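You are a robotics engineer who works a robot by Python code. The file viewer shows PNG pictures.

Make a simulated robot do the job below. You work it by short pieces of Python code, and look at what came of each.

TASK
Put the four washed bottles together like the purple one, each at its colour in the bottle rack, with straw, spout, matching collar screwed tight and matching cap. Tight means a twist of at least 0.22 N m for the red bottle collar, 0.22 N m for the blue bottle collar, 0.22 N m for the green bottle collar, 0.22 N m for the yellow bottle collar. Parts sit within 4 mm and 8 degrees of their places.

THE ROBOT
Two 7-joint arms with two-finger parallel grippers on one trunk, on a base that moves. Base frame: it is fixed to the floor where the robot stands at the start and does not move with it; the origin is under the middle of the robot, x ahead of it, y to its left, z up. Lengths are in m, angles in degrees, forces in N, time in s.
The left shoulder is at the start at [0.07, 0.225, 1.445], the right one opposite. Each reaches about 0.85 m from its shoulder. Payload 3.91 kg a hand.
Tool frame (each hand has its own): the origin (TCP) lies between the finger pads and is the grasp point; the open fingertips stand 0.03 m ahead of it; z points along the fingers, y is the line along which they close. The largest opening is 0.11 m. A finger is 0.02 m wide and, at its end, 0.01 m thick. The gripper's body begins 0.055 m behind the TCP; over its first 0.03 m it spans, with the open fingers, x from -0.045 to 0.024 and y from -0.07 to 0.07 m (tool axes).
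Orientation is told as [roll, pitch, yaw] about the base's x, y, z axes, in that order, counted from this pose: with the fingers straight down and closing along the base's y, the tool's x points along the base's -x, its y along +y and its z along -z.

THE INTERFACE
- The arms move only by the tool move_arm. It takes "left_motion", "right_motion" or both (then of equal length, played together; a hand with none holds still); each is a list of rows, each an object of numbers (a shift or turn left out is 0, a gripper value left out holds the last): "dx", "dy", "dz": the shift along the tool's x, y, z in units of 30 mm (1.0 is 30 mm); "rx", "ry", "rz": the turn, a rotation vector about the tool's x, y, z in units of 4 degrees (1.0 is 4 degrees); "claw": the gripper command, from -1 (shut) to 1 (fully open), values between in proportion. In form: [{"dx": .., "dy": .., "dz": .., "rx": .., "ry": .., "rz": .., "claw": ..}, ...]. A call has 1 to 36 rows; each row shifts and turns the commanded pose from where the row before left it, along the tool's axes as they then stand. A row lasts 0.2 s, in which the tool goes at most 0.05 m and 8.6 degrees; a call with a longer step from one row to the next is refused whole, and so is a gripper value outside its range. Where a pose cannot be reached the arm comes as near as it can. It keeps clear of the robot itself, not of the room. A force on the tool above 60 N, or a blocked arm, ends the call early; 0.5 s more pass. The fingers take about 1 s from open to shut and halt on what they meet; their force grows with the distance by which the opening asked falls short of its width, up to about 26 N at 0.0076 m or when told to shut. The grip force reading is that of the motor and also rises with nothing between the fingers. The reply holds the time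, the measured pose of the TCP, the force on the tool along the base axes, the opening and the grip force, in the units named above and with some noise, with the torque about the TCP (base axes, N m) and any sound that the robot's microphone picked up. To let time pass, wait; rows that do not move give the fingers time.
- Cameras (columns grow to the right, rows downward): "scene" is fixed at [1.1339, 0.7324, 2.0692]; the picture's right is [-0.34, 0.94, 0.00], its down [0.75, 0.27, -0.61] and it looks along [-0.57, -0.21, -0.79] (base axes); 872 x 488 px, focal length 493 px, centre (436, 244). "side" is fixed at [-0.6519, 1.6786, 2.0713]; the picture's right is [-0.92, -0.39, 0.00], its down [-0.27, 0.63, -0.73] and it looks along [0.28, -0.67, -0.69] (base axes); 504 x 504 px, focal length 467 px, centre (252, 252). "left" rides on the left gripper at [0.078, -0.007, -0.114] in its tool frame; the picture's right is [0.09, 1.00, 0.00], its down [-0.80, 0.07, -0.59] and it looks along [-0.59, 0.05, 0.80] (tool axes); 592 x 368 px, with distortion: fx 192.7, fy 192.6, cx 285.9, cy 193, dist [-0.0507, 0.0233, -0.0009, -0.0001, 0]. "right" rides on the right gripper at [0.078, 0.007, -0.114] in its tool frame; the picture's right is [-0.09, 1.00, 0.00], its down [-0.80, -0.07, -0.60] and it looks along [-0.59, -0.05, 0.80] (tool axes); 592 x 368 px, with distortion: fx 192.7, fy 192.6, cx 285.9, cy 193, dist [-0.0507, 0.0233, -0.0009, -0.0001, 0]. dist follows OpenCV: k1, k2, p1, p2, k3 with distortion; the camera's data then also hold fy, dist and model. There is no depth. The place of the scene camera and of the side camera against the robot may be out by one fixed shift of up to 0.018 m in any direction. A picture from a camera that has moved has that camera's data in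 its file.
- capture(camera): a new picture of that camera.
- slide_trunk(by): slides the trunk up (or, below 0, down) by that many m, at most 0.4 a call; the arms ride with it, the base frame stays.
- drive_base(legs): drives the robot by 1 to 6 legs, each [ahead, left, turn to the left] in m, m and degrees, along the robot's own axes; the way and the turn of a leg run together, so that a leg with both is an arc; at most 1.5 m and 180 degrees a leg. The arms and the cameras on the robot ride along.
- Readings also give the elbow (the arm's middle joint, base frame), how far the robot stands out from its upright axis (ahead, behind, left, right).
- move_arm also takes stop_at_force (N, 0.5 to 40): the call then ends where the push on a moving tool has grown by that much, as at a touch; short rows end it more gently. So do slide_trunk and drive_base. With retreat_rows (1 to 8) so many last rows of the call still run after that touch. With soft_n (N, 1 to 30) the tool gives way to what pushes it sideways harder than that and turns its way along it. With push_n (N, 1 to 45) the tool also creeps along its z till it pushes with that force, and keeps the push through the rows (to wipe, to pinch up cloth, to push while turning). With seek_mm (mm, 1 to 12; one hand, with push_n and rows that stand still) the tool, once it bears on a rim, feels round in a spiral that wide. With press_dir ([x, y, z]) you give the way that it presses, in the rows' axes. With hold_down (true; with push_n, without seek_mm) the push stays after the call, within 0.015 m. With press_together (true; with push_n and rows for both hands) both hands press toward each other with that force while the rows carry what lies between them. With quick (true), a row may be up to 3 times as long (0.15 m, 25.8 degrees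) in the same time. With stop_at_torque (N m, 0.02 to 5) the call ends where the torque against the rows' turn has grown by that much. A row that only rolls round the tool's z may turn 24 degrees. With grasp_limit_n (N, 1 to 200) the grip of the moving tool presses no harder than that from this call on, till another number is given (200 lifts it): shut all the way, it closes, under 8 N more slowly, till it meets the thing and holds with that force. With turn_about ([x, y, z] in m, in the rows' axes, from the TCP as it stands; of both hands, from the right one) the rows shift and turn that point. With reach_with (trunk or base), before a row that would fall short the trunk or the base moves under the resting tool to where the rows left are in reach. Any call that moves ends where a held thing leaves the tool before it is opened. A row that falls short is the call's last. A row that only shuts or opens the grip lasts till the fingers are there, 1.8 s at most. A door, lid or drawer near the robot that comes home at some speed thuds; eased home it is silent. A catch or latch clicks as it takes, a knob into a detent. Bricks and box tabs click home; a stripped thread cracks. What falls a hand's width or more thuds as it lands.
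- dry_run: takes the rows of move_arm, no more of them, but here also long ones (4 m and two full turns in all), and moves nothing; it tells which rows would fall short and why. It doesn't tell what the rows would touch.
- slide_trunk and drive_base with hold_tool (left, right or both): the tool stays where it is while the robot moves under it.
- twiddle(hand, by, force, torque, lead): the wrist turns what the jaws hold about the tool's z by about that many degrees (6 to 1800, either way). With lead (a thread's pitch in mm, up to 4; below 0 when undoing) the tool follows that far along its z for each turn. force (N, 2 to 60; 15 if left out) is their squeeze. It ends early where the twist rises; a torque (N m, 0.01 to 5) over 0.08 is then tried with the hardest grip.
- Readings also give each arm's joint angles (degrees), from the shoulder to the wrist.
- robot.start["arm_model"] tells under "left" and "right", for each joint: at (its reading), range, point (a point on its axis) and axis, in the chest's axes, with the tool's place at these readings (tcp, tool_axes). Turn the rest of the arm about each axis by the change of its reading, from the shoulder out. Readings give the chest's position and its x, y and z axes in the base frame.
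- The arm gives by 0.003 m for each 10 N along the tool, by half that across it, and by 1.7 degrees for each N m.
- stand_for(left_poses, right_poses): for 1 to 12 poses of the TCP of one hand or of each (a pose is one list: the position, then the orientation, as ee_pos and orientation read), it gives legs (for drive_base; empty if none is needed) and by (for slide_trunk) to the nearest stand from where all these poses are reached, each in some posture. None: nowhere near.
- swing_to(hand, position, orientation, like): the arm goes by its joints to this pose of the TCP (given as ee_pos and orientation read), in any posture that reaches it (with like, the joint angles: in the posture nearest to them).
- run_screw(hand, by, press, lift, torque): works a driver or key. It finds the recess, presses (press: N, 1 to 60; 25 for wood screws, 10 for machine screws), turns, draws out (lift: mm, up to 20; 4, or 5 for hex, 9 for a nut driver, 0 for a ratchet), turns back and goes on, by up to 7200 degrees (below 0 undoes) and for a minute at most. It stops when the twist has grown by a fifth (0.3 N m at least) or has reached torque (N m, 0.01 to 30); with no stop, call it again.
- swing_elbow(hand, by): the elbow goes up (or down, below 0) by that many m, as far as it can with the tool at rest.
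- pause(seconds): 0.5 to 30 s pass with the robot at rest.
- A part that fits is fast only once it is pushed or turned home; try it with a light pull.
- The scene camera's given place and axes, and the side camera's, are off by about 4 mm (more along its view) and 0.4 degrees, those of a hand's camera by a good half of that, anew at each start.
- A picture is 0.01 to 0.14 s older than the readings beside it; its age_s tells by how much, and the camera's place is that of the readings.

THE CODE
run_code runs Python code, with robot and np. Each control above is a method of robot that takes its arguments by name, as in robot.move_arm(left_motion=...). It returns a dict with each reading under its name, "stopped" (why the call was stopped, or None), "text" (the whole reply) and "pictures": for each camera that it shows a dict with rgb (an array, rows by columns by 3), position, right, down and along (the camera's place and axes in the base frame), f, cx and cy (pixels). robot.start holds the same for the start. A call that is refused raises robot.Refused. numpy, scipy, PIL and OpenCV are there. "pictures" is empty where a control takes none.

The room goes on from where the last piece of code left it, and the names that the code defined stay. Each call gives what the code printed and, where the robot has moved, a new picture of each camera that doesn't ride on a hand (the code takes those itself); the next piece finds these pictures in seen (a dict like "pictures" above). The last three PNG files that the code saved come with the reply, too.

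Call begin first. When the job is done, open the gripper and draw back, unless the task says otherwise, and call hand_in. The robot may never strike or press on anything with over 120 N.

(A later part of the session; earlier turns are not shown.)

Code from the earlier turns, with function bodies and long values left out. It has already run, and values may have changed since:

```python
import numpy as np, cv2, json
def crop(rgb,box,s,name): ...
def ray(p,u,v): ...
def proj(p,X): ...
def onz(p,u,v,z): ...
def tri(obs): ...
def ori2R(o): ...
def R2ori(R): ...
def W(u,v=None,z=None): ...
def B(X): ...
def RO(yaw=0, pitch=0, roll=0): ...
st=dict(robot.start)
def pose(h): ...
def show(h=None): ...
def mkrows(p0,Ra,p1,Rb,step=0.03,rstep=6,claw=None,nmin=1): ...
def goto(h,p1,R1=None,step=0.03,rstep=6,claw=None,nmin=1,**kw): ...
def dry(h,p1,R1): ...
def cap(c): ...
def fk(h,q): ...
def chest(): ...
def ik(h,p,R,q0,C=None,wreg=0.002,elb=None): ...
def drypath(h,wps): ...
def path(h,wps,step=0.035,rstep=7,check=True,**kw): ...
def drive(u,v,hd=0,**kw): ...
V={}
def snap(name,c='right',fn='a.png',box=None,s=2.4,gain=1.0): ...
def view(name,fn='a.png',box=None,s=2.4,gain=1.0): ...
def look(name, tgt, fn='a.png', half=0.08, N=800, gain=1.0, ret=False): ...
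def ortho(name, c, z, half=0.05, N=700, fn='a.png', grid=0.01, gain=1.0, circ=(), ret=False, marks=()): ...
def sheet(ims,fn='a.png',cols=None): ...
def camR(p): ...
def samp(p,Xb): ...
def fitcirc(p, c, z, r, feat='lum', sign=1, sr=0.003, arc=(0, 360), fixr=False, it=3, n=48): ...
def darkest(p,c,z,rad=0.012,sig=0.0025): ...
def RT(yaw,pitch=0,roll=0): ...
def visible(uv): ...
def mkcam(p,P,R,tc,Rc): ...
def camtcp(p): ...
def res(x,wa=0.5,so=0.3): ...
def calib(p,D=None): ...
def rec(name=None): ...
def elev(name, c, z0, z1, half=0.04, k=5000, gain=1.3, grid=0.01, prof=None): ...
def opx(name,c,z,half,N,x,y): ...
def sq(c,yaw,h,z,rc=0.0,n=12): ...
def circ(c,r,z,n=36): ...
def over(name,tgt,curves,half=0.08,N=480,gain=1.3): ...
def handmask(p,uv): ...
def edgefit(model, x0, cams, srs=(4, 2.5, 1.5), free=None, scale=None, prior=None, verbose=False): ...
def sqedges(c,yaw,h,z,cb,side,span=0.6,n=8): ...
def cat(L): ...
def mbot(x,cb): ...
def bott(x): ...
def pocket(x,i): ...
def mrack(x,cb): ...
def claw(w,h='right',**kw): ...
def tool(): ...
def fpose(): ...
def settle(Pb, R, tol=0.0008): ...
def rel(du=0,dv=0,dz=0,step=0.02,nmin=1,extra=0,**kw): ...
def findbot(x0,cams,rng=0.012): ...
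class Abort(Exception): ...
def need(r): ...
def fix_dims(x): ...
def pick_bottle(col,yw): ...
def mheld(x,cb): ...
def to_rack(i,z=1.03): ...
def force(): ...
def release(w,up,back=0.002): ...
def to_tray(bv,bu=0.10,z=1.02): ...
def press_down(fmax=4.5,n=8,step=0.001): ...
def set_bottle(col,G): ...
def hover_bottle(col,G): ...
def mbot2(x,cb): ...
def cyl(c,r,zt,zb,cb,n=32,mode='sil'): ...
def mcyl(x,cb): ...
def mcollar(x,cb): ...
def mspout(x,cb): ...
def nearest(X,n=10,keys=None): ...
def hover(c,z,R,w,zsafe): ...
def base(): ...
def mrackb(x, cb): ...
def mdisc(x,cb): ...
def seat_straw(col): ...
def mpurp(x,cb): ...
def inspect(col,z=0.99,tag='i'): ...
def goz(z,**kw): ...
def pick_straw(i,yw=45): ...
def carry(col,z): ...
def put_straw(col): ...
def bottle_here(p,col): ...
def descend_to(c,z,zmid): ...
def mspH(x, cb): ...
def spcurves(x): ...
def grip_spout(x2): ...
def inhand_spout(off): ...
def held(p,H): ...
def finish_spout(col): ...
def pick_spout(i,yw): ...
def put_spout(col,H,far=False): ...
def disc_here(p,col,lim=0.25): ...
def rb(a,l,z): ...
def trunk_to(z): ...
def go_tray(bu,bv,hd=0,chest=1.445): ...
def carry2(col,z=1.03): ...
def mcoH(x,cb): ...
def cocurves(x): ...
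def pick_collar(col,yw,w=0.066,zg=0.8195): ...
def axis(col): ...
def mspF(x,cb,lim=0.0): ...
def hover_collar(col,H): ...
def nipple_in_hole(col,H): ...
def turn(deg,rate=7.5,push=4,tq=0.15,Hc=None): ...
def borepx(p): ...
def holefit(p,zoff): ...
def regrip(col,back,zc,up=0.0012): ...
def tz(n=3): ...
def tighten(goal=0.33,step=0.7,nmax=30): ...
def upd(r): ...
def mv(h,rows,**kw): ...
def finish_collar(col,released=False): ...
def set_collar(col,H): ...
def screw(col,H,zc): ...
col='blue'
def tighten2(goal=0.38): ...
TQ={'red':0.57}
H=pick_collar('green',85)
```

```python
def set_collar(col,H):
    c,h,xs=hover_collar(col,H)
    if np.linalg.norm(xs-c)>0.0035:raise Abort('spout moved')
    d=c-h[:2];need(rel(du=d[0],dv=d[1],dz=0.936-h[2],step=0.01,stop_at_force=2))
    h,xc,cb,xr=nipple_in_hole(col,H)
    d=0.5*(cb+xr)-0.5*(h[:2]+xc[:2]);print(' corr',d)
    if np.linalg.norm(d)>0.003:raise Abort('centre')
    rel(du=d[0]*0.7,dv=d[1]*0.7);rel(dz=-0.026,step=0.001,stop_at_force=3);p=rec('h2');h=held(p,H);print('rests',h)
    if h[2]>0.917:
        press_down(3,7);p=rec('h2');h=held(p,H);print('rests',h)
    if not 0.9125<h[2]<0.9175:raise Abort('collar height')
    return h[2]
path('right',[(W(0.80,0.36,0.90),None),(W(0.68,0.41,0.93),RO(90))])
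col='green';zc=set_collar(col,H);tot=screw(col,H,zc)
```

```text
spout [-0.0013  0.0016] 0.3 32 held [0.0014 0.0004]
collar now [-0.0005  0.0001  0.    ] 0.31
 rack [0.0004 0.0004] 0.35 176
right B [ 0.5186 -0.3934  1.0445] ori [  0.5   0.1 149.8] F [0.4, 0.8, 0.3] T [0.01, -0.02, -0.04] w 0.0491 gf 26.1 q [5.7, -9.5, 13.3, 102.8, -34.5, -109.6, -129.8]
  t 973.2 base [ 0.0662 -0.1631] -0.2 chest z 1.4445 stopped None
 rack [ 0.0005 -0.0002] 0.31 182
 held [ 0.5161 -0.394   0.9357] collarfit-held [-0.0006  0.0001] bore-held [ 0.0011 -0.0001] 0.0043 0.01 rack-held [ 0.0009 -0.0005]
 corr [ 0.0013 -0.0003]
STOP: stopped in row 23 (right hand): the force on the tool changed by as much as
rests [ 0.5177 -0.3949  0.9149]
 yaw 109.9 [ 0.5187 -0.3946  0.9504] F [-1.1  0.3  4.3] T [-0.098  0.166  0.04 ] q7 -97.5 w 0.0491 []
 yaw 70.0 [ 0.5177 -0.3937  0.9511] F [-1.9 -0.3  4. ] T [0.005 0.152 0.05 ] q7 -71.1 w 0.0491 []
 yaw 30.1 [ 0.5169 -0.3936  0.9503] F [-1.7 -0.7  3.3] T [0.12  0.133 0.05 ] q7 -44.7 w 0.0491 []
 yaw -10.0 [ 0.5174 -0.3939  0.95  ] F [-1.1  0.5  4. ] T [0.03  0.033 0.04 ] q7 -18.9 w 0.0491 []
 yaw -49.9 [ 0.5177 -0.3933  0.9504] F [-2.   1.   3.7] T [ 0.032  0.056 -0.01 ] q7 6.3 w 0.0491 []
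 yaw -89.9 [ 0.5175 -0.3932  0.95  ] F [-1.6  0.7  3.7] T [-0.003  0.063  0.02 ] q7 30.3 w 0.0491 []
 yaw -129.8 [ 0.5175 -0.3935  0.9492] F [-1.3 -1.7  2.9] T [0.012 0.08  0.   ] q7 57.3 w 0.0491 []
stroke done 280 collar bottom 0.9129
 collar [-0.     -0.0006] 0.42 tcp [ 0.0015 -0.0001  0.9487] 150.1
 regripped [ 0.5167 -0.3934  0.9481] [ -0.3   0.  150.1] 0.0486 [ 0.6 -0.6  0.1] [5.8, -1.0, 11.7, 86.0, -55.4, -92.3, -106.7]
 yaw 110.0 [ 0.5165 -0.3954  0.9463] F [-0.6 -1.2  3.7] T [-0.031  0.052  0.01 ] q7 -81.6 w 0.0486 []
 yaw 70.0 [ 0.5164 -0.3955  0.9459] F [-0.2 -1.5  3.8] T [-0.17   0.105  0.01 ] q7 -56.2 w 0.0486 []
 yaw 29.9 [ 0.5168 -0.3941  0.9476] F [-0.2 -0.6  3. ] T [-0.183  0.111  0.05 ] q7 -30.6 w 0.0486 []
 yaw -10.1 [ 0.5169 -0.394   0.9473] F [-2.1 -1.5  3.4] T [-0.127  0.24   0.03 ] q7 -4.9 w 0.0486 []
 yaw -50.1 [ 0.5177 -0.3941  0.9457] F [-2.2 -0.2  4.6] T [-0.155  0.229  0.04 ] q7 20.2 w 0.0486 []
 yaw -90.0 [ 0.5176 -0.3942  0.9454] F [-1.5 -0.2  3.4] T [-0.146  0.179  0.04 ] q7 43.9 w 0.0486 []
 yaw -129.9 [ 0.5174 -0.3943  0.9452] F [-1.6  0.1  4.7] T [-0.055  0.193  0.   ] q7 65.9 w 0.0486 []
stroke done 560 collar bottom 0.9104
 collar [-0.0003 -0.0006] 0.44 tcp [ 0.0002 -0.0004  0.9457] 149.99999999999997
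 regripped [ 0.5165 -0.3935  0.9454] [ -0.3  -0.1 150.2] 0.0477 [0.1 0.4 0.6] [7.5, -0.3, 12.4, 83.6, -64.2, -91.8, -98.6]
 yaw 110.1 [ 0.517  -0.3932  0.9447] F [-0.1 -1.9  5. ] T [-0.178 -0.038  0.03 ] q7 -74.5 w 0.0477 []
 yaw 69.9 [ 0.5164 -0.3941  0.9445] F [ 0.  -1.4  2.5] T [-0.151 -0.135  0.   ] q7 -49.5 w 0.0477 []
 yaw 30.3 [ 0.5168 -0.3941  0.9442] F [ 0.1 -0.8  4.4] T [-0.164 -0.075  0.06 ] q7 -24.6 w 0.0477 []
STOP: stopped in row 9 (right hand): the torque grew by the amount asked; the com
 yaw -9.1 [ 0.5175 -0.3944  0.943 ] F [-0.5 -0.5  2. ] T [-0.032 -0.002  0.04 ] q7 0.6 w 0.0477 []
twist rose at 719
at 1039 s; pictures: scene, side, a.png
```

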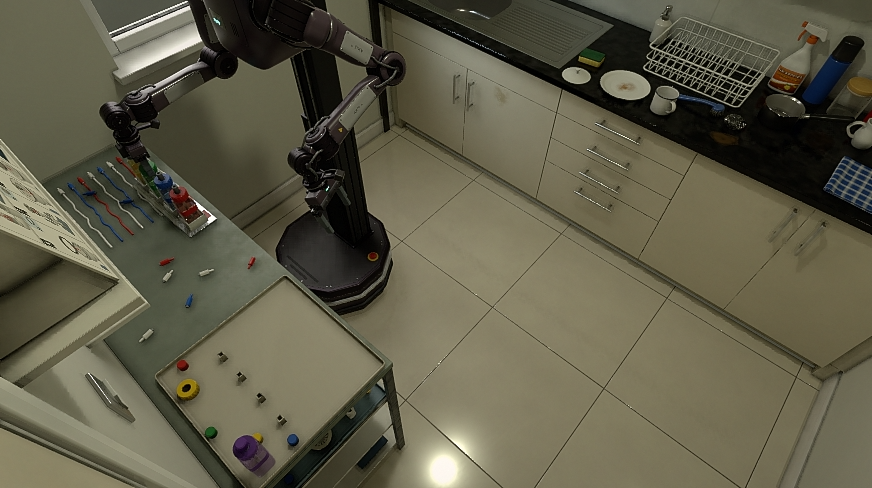

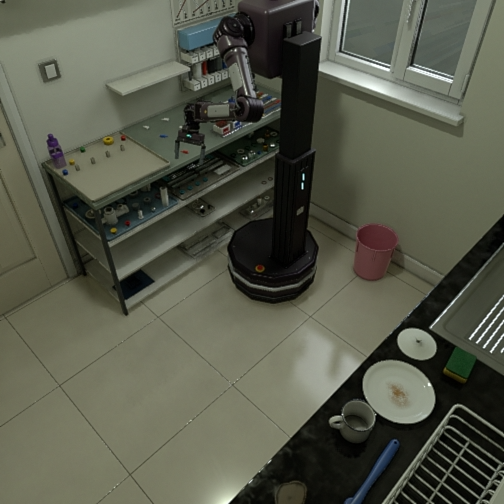

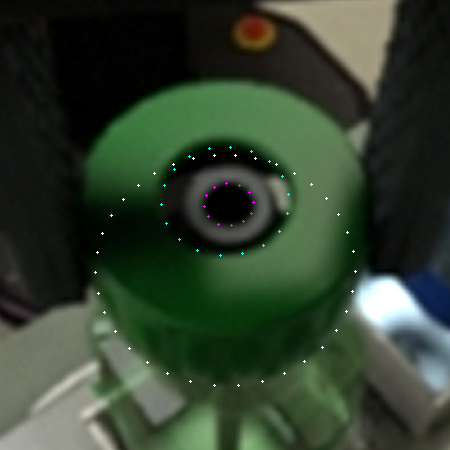

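```python
TQ[col]=tighten2();finish_collar(col)
```

```text
yaw -10.2 T 0.12;  yaw -11.7 T 0.10;  yaw -13.0 T 0.09;  yaw -14.8 T 0.19;  yaw -16.3 T 0.05;  yaw -17.6 T 0.10;  yaw -19.1 T 0.13;  yaw -20.6 T 0.25;  yaw -22.1 T 0.28;  yaw -23.5 T 0.20;  yaw -25.1 T 0.21;  yaw -26.3 T 0.18;  yaw -28.1 T 0.20;  yaw -29.4 T 0.37;  yaw -31.1 T 0.31;  yaw -32.3 T 0.38;  yaw -33.7 T 0.28;  yaw -35.3 T 0.35;  yaw -36.6 T 0.35;  yaw -38.2 T 0.36;  yaw -39.6 T 0.41;
off target by 0.0048 0.2
COLLAR [ 0.5163 -0.3951  0.9103  0.5161 -0.394   0.9577] [-0.0002 -0.0008] nipple above collar 0.0243 0.32 134
right B [ 0.5172 -0.4438  1.0192] ori [-0.2 -0.2 91.4] F [-0.5, -0.3, 0.3] T [0.0, 0.0, -0.01] w 0.11 gf 0.0 q [6.8, -8.2, 22.3, 98.9, -39.6, -105.5, -74.8]
  t 1060.7 base [ 0.0662 -0.1631] -0.2 chest z 1.4436 stopped None
at 1061 s; pictures: scene, side, c.png
```

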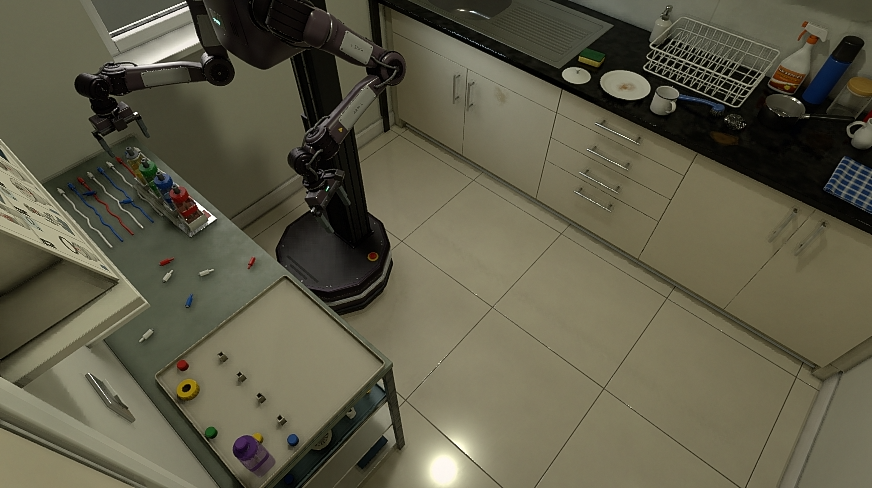

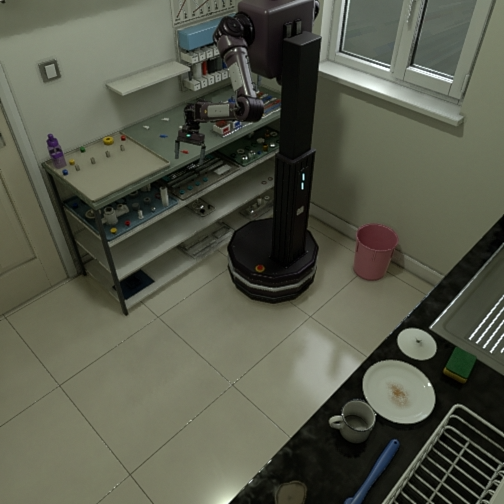

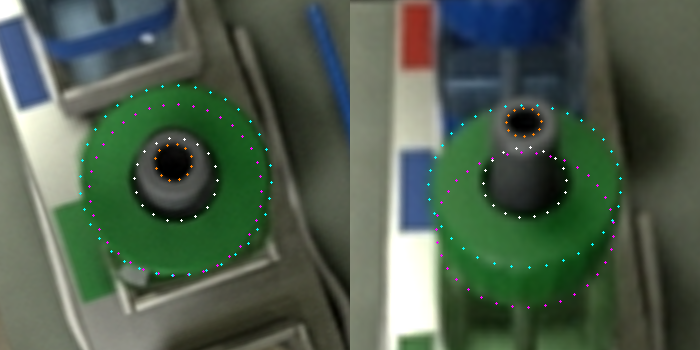

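```python
go_tray(0.135,0.49,45,1.36)
path('right',[(W(0.66,0.45,0.94),RO(70,-15)),(W(0.68,0.42,0.96),RO(20,-45)),(W(0.69,0.38,1.0),RO(-15,-65))]);rec('w2');show('right')
path('right',[(W(0.69,0.30,1.04),RO(-5,-70))]);rec('w3');show('right')
sheet([cv2.resize(V[k]['rgb'][:300,:400],None,fx=2,fy=2,interpolation=cv2.INTER_CUBIC) for k in('w2','w3')])
for k in('w2','w3'):print(proj(V[k],W(0.781,0.193,1.05))*2,B(V[k]['position']))
```

```text
off target by 0.0044 0.4
right B [0.5944 0.6326 0.9463] ori [  0.2   0.1 137. ] F [-0.8, -1.1, 0.5] T [0.01, -0.01, -0.01] w 0.11 gf 0.1 q [-0.9, -10.4, 13.5, 107.8, -34.8, -107.6, -71.7]
  t 1071.0 base [0.1351 0.4899] 45.6 chest z 1.3591 stopped None
Traceback (most recent call last):
  File "code93", line 3, in <module>
    path('right',[(W(0.66,0.45,0.94),RO(70,-15)),(W(0.68,0.42,0.96),RO(20,-45)),(W(0.69,0.38,1.0),RO(-15,-65))]);rec('w2');show('right')
    ~~~~^^^^^^^^^^^^^^^^^^^^^^^^^^^^^^^^^^^^^^^^^^^^^^^^^^^^^^^^^^^^^^^^^^^^^^^^^^^^^^^^^^^^^^^^^^^^^^^^^^^^^^^^
  File "code10", line 9, in path
    if 'every row' not in t: raise Exception(t)
                             ^^^^^^^^^^^^^^^^^^
Exception: right hand would fall short: row 13, 14, 15, 16, 17, 18, 19, 20, 21, 22, 23, 24, 25 (row 13: the arm would meet the robot's body; short by 0.005 m and 6.0 degrees; another posture of the arm reaches the last pose; with reach_with the robot looks for a place from which the rows are in reach)
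at 1071 s; pictures: scene, side
```

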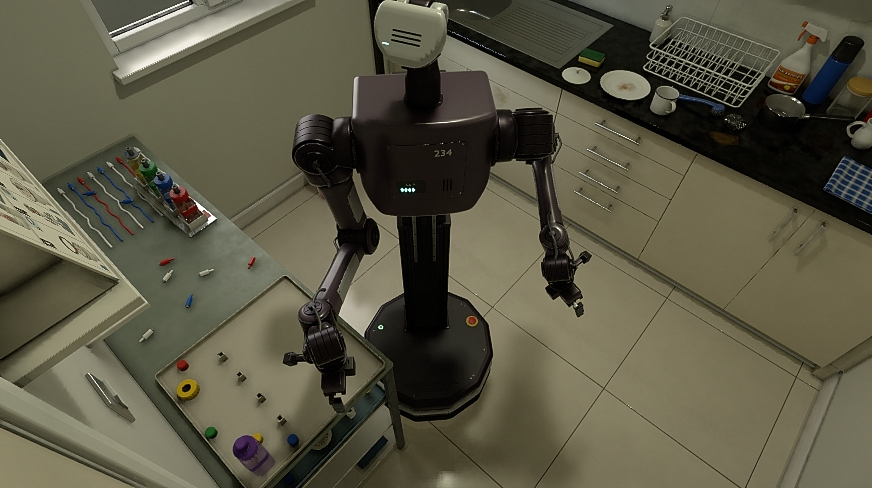

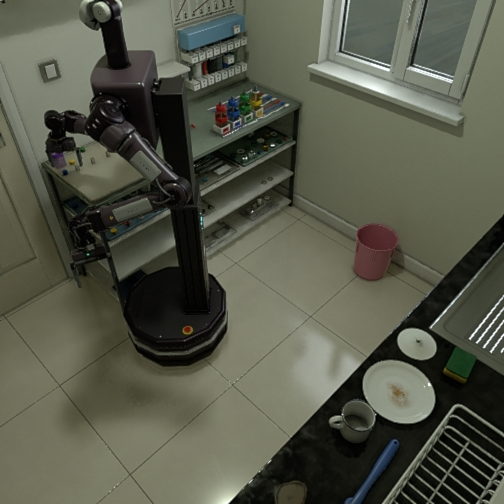

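```python
wps=[(W(0.70,0.43,0.93),RO(90)),(W(0.76,0.40,0.92),RO(40,-20)),(W(0.79,0.38,0.96),RO(-5,-45))]
print(drypath('right',wps));print(drypath('right',wps+[(W(0.81,0.37,1.03),RO(-10,-65))]))
path('right',wps);show('right')
path('right',[(W(0.81,0.37,1.03),RO(-10,-65))]);rec('w2');show('right')
path('right',[(W(0.81,0.41,1.08),RO(-15,-70))]);rec('w3');show('right')
sheet([cv2.resize(V[k]['rgb'][:300,:400],None,fx=2,fy=2,interpolation=cv2.INTER_CUBIC) for k in('w2','w3')])
for k in('w2','w3'):print(proj(V[k],W(0.781,0.193,1.05))*2,B(V[k]['position']))
```

```text
(12, 'every row is in reach')
(14, 'every row is in reach')
Traceback (most recent call last):
  File "code94", line 4, in <module>
    path('right',wps);show('right')
    ~~~~^^^^^^^^^^^^^
  File "code10", line 9, in path
    if 'every row' not in t: raise Exception(t)
                             ^^^^^^^^^^^^^^^^^^
Exception: right hand would fall short: row 18 (row 18: the arm would meet the robot's body; short by 0.003 m and 3.0 degrees; another posture of the arm reaches the last pose; with reach_with the robot looks for a place from which the rows are in reach)
at 1071 s; pictures: scene, side
```

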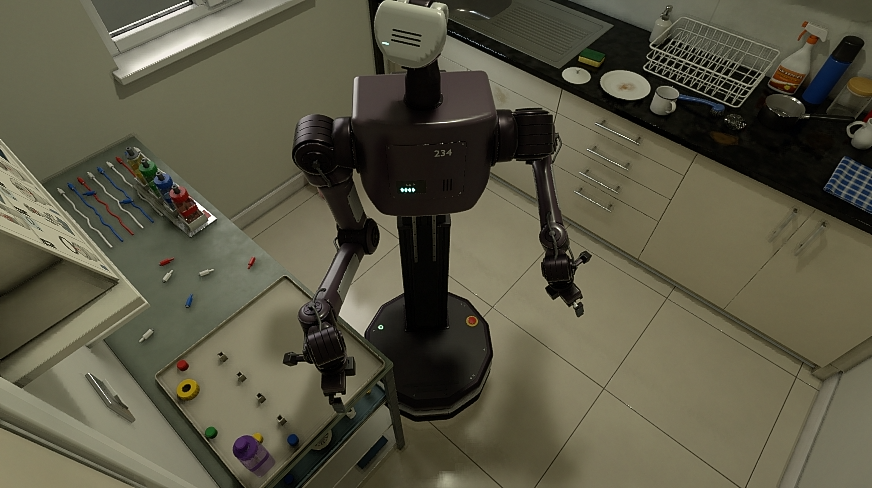

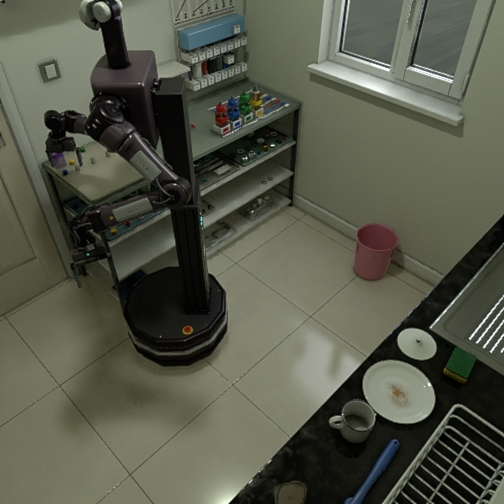

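```python
path('right',[(W(0.70,0.43,0.93),RO(90)),(W(0.78,0.39,0.90),RO(60))]);show('right')
path('right',[(W(0.81,0.38,0.92),RO(0,-20))]);show('right');rec('w1b')
path('right',[(W(0.83,0.38,0.98),RO(0,-45)),(W(0.83,0.39,1.04),RO(0,-65))]);rec('w2');show('right')
path('right',[(W(0.83,0.43,1.10),RO(0,-68))]);rec('w3');show('right')
sheet([cv2.resize(V[k]['rgb'][:300,:400],None,fx=2,fy=2,interpolation=cv2.INTER_CUBIC) for k in('w2','w3')])
for k in('w2','w3'):print(proj(V[k],W(0.781,0.193,1.05))*2,B(V[k]['position']))
```

```text
right B [0.7817 0.3905 0.9   ] ori [ 0.2  0.  60.2] F [-1.2, 0.1, -0.1] T [-0.01, -0.01, 0.0] w 0.11 gf 0.1 q [8.2, 7.0, 46.2, 85.9, -8.8, -96.9, -52.3]
  t 1074.5 base [0.1351 0.4899] 45.6 chest z 1.3606 stopped None
right B [0.8072 0.38   0.9197] ori [ -0.2 -19.8   0.1] F [-0.2, -0.3, 0.4] T [-0.01, -0.03, 0.01] w 0.11 gf 0.0 q [5.2, 0.6, 44.5, 95.1, 18.6, -78.7, -18.2]
  t 1076.8 base [0.1351 0.4899] 45.6 chest z 1.3606 stopped None
right B [0.8295 0.3893 1.0391] ori [  0. -65.  -0.] F [-0.2, 0.0, -0.3] T [-0.01, 0.01, -0.03] w 0.11 gf 0.0 q [-10.9, -6.1, 41.1, 114.4, 3.5, -37.3, 2.2]
  t 1079.9 base [0.1351 0.4899] 45.6 chest z 1.3598 stopped None
right B [0.8309 0.4301 1.1014] ori [  0.1 -68.2  -0.1] F [0.2, 0.3, -0.1] T [0.0, -0.02, -0.01] w 0.11 gf 0.0 q [-7.3, -5.9, 33.1, 120.7, 15.7, -42.3, -7.0]
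  t 1081.1 base [0.1351 0.4899] 45.6 chest z 1.3598 stopped None
[[-291.8602  517.5614]] [0.6948 0.3963 1.0166]
[[-1486.3409   177.6523]] [0.6967 0.4369 1.0713]
at 1081 s; pictures: scene, side, a.png
```

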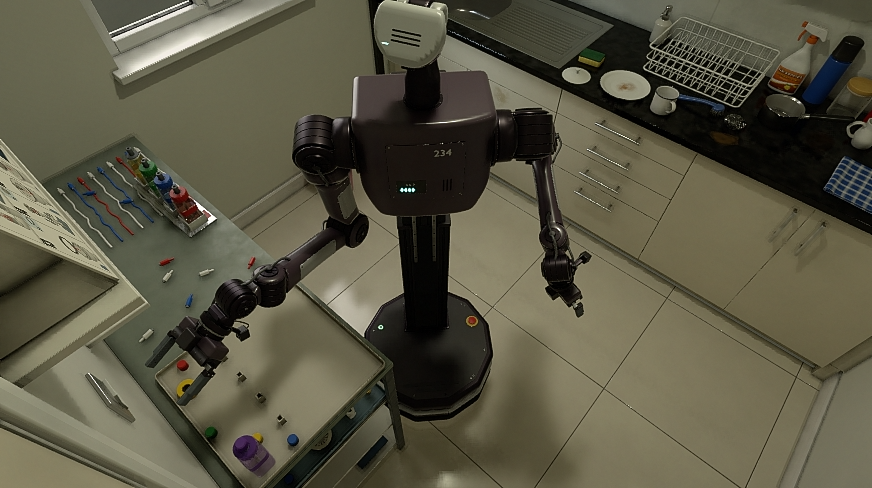

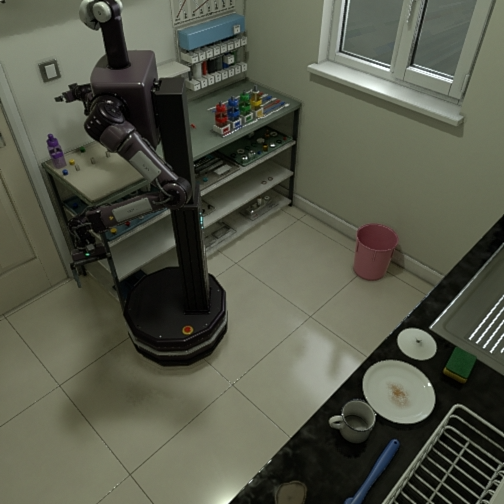

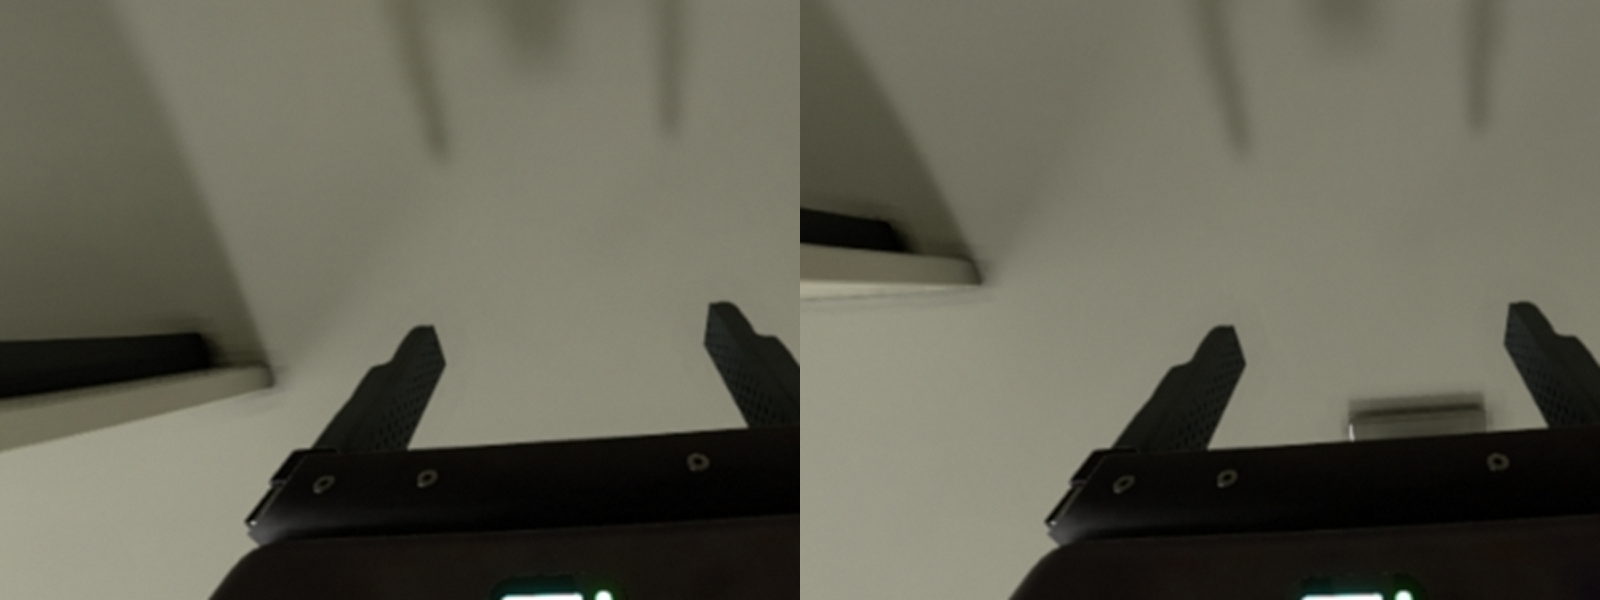

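```python
X,e=tri([(V['w2'],136,192.5),(V['w3'],91,142)]);print('shelf top corner',B(X),e)
X,e=tri([(V['w2'],133,183),(V['w3'],87,130.5)]);print('bottom',B(X),e)
X,e=tri([(V['w2'],100,166.5),(V['w3'],44,110.5)]);print('bracket',B(X),e)
path('right',[(W(0.82,0.39,1.02),RO(0,-60)),(W(0.81,0.38,0.96),RO(0,-40)),(W(0.81,0.35,0.90),RO(0,-10)),(W(0.81,0.32,0.885),RO(0,0))]);show('right');print(B(st['right_elbow']))
p=rec('w4');ortho(p,(0.84,0.26),0.798,0.08,640,'a.png',gain=1.4)
```

```text
shelf top corner [0.9331 0.1856 1.0484] [0.0003, 0.0003]
bottom [0.9312 0.1868 1.0351] [0.0008, 0.0008]
bracket [0.926  0.1521 1.0109] [0.0002, 0.0002]
right B [0.8108 0.319  0.8845] ori [ 0.2  0.  -0.1] F [-0.3, -0.6, 0.8] T [0.01, 0.0, 0.0] w 0.11 gf 0.0 q [10.4, 13.7, 53.7, 75.4, -8.1, -92.5, -1.1]
  t 1084.1 base [0.1351 0.4899] 45.6 chest z 1.3593 stopped None
[0.4524 0.365  1.0787]
at 1084 s; pictures: scene, side, a.png
```

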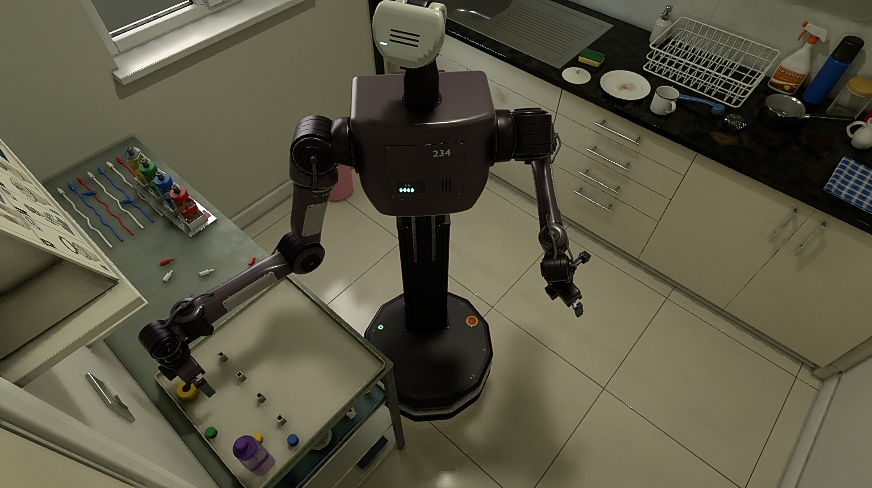

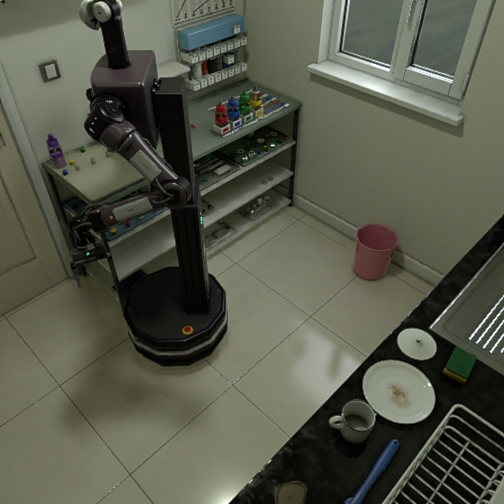

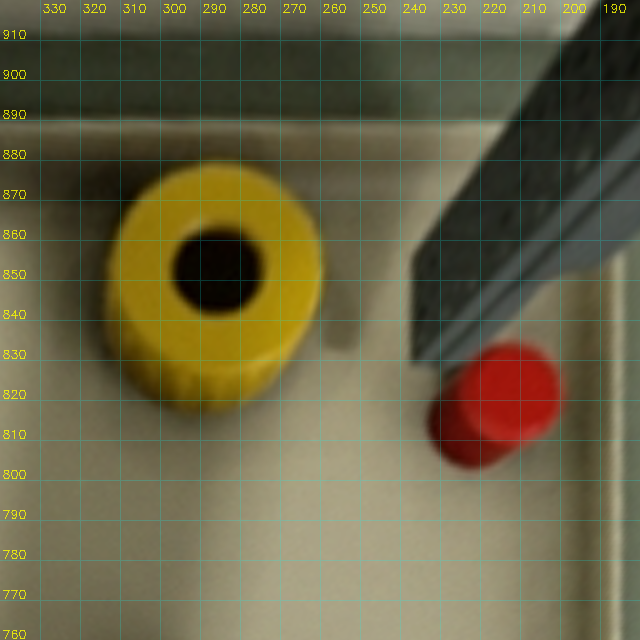

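```python
H=pick_collar('yellow',0);print(H);show('right')
```

```text
check [ 0.0012 -0.0007] 0.18 45
at [0.8463 0.2868 0.8191]
w 0.0478 [-0.4, -0.7, -0.2]
[-1.0067  1.4112 35.0692] 0.33 78
[-0.5003  0.2792 35.0726] 0.39 78
[-0.3848  0.1951 35.0731] 0.3 72
[-0.0004  0.0002  0.0351]
right B [0.8463 0.2879 0.8687] ori [-0.1 -0.1  0.1] F [-0.5, 0.5, 0.0] T [0.04, 0.0, 0.02] w 0.0478 gf 26.1 q [14.3, 21.8, 54.4, 61.1, -8.3, -86.7, -3.5]
  t 1094.2 base [0.1351 0.4899] 45.6 chest z 1.3608 stopped None
at 1094 s; pictures: scene, side, b.png
```

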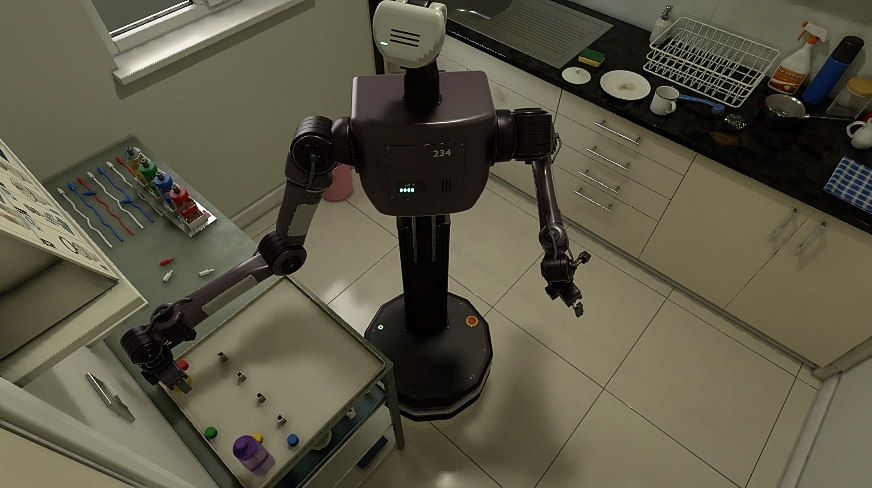

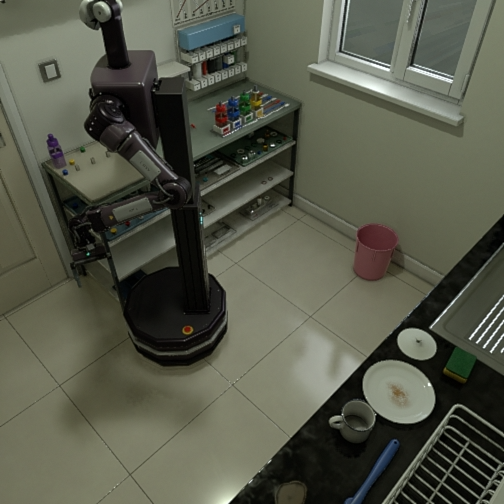

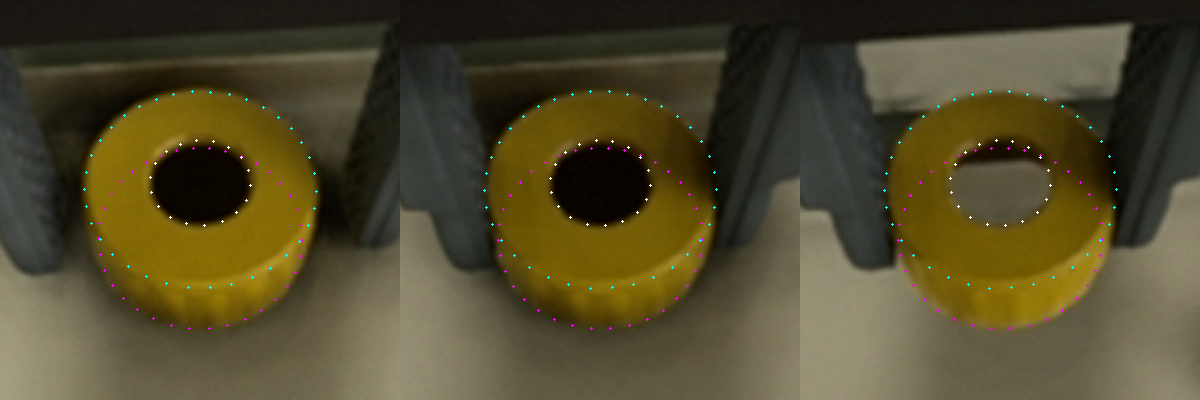

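```python
path('right',[(W(0.805,0.37,0.87),RO(0)),(W(0.80,0.38,0.87),RO(85)),(W(0.68,0.42,0.93),RO(90))])
col='yellow';zc=set_collar(col,H);tot=screw(col,H,zc)
```

```text
off target by 0.0034 0.4
spout [0.0008 0.0003] 0.29 27 held [-0.001   0.0001]
collar now [-0.0004  0.      0.    ] 0.23
 rack [ 0.0003 -0.0001] 0.34 155
right B [ 0.5172 -0.4843  1.0453] ori [ -0.1   0.1 150.3] F [0.7, 1.0, 0.2] T [-0.03, 0.0, -0.02] w 0.0478 gf 25.5 q [5.3, -10.8, 14.1, 103.6, -36.4, -109.7, -128.4]
  t 1116.1 base [ 0.0598 -0.2661] 0.5 chest z 1.4432 stopped None
 rack [-0.0001 -0.0002] 0.25 159
 held [ 0.5173 -0.4849  0.9351] collarfit-held [-0.0006  0.    ] bore-held [ 0.002  -0.0004] 0.0044 0.02 rack-held [0.001  0.0005]
 corr [0.0018 0.0001]
STOP: stopped in row 19 (right hand): the force on the tool changed by as much as
rests [ 0.5193 -0.4854  0.9207]
pressed [ 0.52   -0.4851  0.9516] [-1.6493  0.64    3.2   ] [-0.0237  0.0874  0.02  ]
rests [ 0.5198 -0.4855  0.9158]
 yaw 110.2 [ 0.5195 -0.4856  0.9513] F [-1.5  0.   3.4] T [-0.064  0.19   0.07 ] q7 -95.2 w 0.0478 []
 yaw 70.2 [ 0.5188 -0.4853  0.9497] F [-1.   1.3  3.2] T [0.074 0.276 0.01 ] q7 -68.8 w 0.0478 []
 yaw 29.9 [ 0.5191 -0.4851  0.9492] F [-2.   1.7  3.4] T [0.072 0.254 0.05 ] q7 -42.7 w 0.0478 []
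 yaw -9.8 [ 0.5185 -0.4847  0.9487] F [-1.7  1.   2.9] T [0.211 0.147 0.04 ] q7 -17.0 w 0.0478 []
 yaw -50.1 [ 0.5203 -0.4848  0.949 ] F [-1.9  0.3  3.7] T [0.088 0.131 0.02 ] q7 8.4 w 0.0478 []
 yaw -90.1 [ 0.5202 -0.4846  0.9486] F [-1.4  1.1  3.5] T [-0.007  0.072  0.06 ] q7 32.4 w 0.0478 []
 yaw -130.1 [ 0.5197 -0.484   0.9478] F [-1.3  1.3  4.4] T [0.039 0.284 0.05 ] q7 58.3 w 0.0478 []
stroke done 280 collar bottom 0.9128
 collar [ 0.0012 -0.0011] 0.42 tcp [ 0.0032 -0.0014  0.9483] 150.4
 regripped [ 0.5187 -0.4842  0.9489] [ -0.1  -0.1 150.3] 0.0489 [-0.8 -0.1  2.8] [5.3, -1.5, 11.2, 86.8, -53.8, -92.9, -107.0]
 yaw 110.3 [ 0.5188 -0.4839  0.9486] F [0.8 1.  3.3] T [0.085 0.001 0.05 ] q7 -81.9 w 0.0489 []
 yaw 70.3 [ 0.5192 -0.4842  0.9483] F [1.  0.2 2. ] T [-0.087 -0.024  0.02 ] q7 -56.4 w 0.0489 []
 yaw 29.8 [ 0.5191 -0.484   0.9476] F [ 1.7 -0.2  5.5] T [-0.103 -0.148  0.03 ] q7 -30.4 w 0.0489 []
 yaw -10.0 [ 0.5191 -0.4842  0.9472] F [ 2.1 -1.2  6. ] T [-0.269  0.001  0.01 ] q7 -4.5 w 0.0489 []
 yaw -49.7 [ 0.5178 -0.484   0.947 ] F [ 1.6 -1.   2.8] T [-0.169 -0.088  0.01 ] q7 20.7 w 0.0489 []
 yaw -89.9 [ 0.5179 -0.4841  0.9472] F [ 0.9 -1.2  3.8] T [-0.097 -0.027  0.03 ] q7 45.2 w 0.0489 []
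 yaw -129.9 [ 0.5178 -0.4841  0.9469] F [ 0.2 -1.9  2.8] T [-0.03  -0.087  0.06 ] q7 68.0 w 0.0489 []
stroke done 560 collar bottom 0.9118
 collar [-0.0002 -0.0001] 0.43 tcp [-0.0008  0.0002  0.946 ] 150.19999999999996
 regripped [ 0.5187 -0.4846  0.9465] [  0.1  -0.1 150.1] 0.0492 [0.5 0.9 0.5] [6.8, -1.0, 12.1, 84.7, -62.1, -92.6, -99.2]
 yaw 110.2 [ 0.5191 -0.4842  0.9461] F [ 0.9 -0.5  4.7] T [0.019 0.007 0.04 ] q7 -74.7 w 0.0492 []
 yaw 70.1 [ 0.5173 -0.4842  0.9466] F [ 0.4 -0.   3.5] T [0.121 0.048 0.04 ] q7 -49.8 w 0.0492 []
 yaw 30.4 [ 0.5174 -0.4843  0.9462] F [-0.2  1.1  3.4] T [0.074 0.029 0.   ] q7 -24.5 w 0.0492 []
STOP: stopped in row 8 (right hand): the torque grew by the amount asked; the com
 yaw -7.3 [ 0.518  -0.4836  0.9457] F [ 0.4 -1.1  1.5] T [-0.002 -0.022 -0.01 ] q7 -0.4 w 0.0492 []
twist rose at 717
at 1187 s; pictures: scene, side, a.png
```

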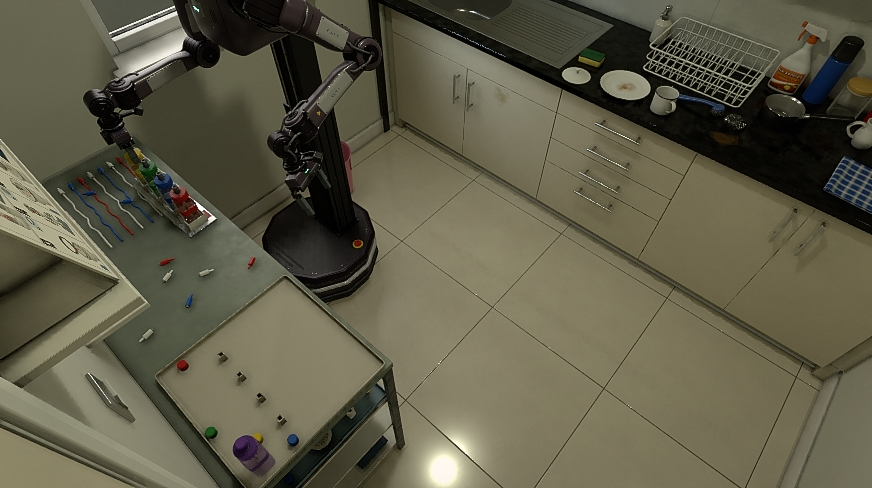

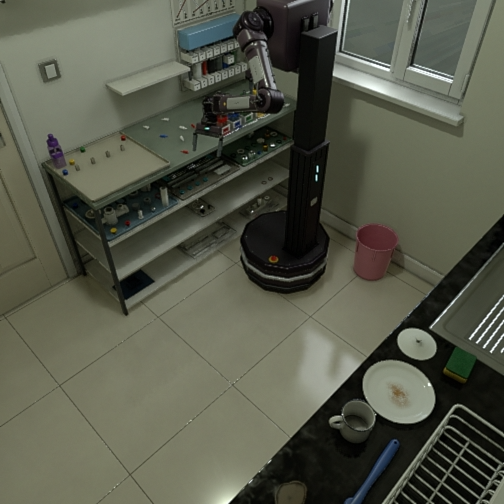

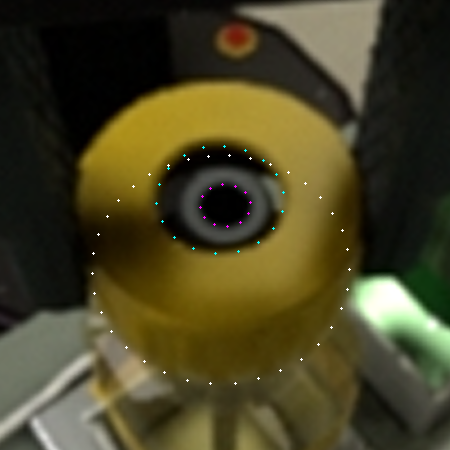

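```python
TQ[col]=tighten2();finish_collar(col);print(TQ)
```

```text
yaw -8.5 T 0.15;  yaw -10.1 T 0.11;  yaw -11.4 T 0.13;  yaw -13.4 T 0.11;  yaw -14.4 T 0.11;  yaw -15.8 T 0.09;  yaw -17.6 T 0.21;  yaw -18.8 T 0.16;  yaw -20.4 T 0.22;  yaw -21.6 T 0.16;  yaw -23.4 T 0.20;  yaw -24.9 T 0.26;  yaw -26.1 T 0.20;  yaw -27.7 T 0.23;  yaw -29.3 T 0.30;  yaw -30.6 T 0.27;  yaw -32.1 T 0.30;  yaw -33.7 T 0.30;  yaw -34.8 T 0.43;  yaw -36.6 T 0.39;
off target by 0.004 0.2
COLLAR [ 0.5182 -0.4852  0.9114  0.5193 -0.4853  0.9589] [-0.0002 -0.0011] nipple above collar 0.0246 0.33 136
right B [ 0.5152 -0.5324  1.0217] ori [ 0.  -0.2 91.2] F [-1.1, 0.5, -0.3] T [0.01, -0.02, 0.02] w 0.11 gf 0.0 q [5.6, -8.4, 21.0, 100.6, -37.8, -105.9, -74.3]
  t 1207.0 base [ 0.0598 -0.2661] 0.5 chest z 1.4437 stopped None
{'red': 0.57, 'blue': 0.42, 'green': 0.41, 'yellow': 0.39}
at 1207 s; pictures: scene, side, c.png
```

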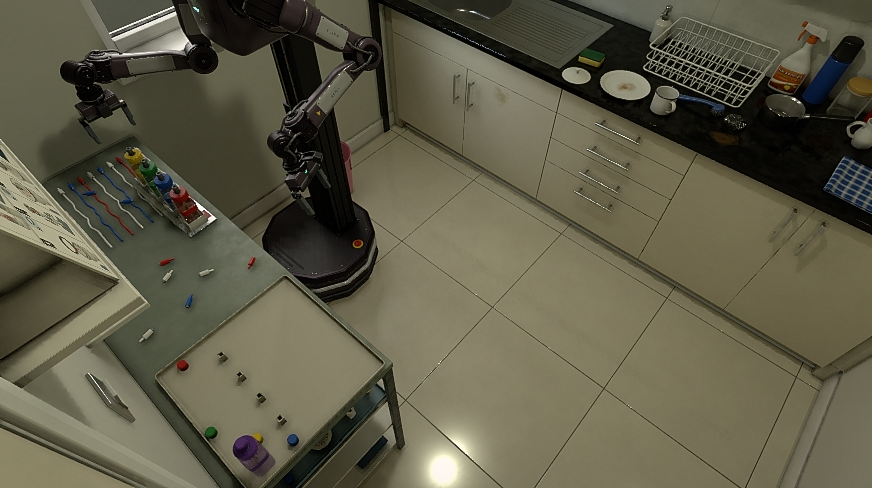

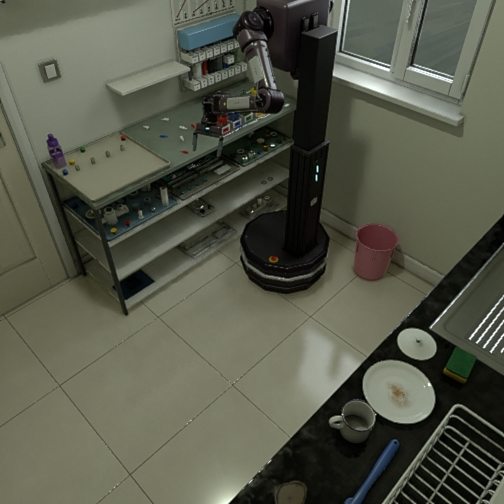

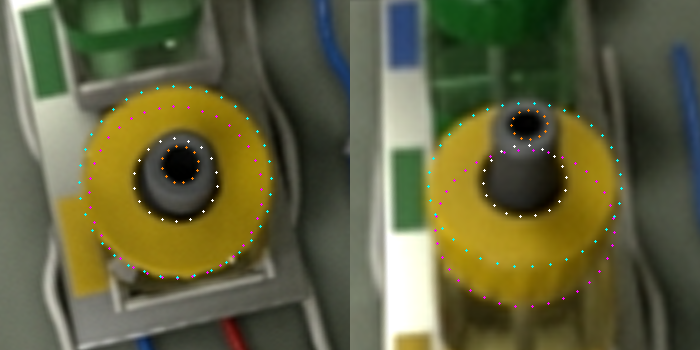

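```python
def prof(k,pts):
    col,uv=samp(V[k],pts);return col.mean(-1)
for k in ('d6','d7','cb90','c-90','d10','u1'):
    vs=np.arange(0.612,0.632,0.001);P=np.stack([np.c_[np.full(len(vs),u),vs,np.full(len(vs),0.798)] for u in np.arange(0.64,0.70,0.005)])
    print(k,B(V[k]['position']),np.round(prof(k,P).mean(0)).astype(int))
print(np.round(vs*1000))
sheet([ortho(k,(0.76,0.58),0.798,0.07,480,ret=True,gain=1.5) for k in('c-90','u1','d11')])
```

```text
d6 [0.5236 0.6177 1.0426] [66 66 67 68 67 65 63 61 60 61 63 68 72 71 61 45 33 31 38 48 55]
d7 [0.5629 0.6167 1.0759] [97 96 96 96 94 93 92 90 89 88 87 90 94 94 82 65 52 46 46 50 53]
cb90 [0.5933 0.4924 1.0945] [72 74 75 75 74 72 70 68 68 68 71 76 83 91 95 95 92 90 89 89 89]
c-90 [0.606  0.6458 1.0936] [70 71 72 72 72 73 74 75 74 72 71 80 97 99 84 60 38 34 44 50 53]
d10 [0.5303 0.6708 1.0531] [56 55 54 55 55 56 56 53 48 45 45 51 61 67 69 66 59 44 26 17 18]
u1 [0.6093 0.4874 1.0685] [96 96 95 93 91 89 87 86 86 87 87 90 94 92 84 79 77 76 78 79 77]
[612. 613. 614. 615. 616. 617. 618. 619. 620. 621. 622. 623. 624. 625. 626. 627. 628. 629. 630. 631. 632.]
at 1207 s; pictures: a.png
```

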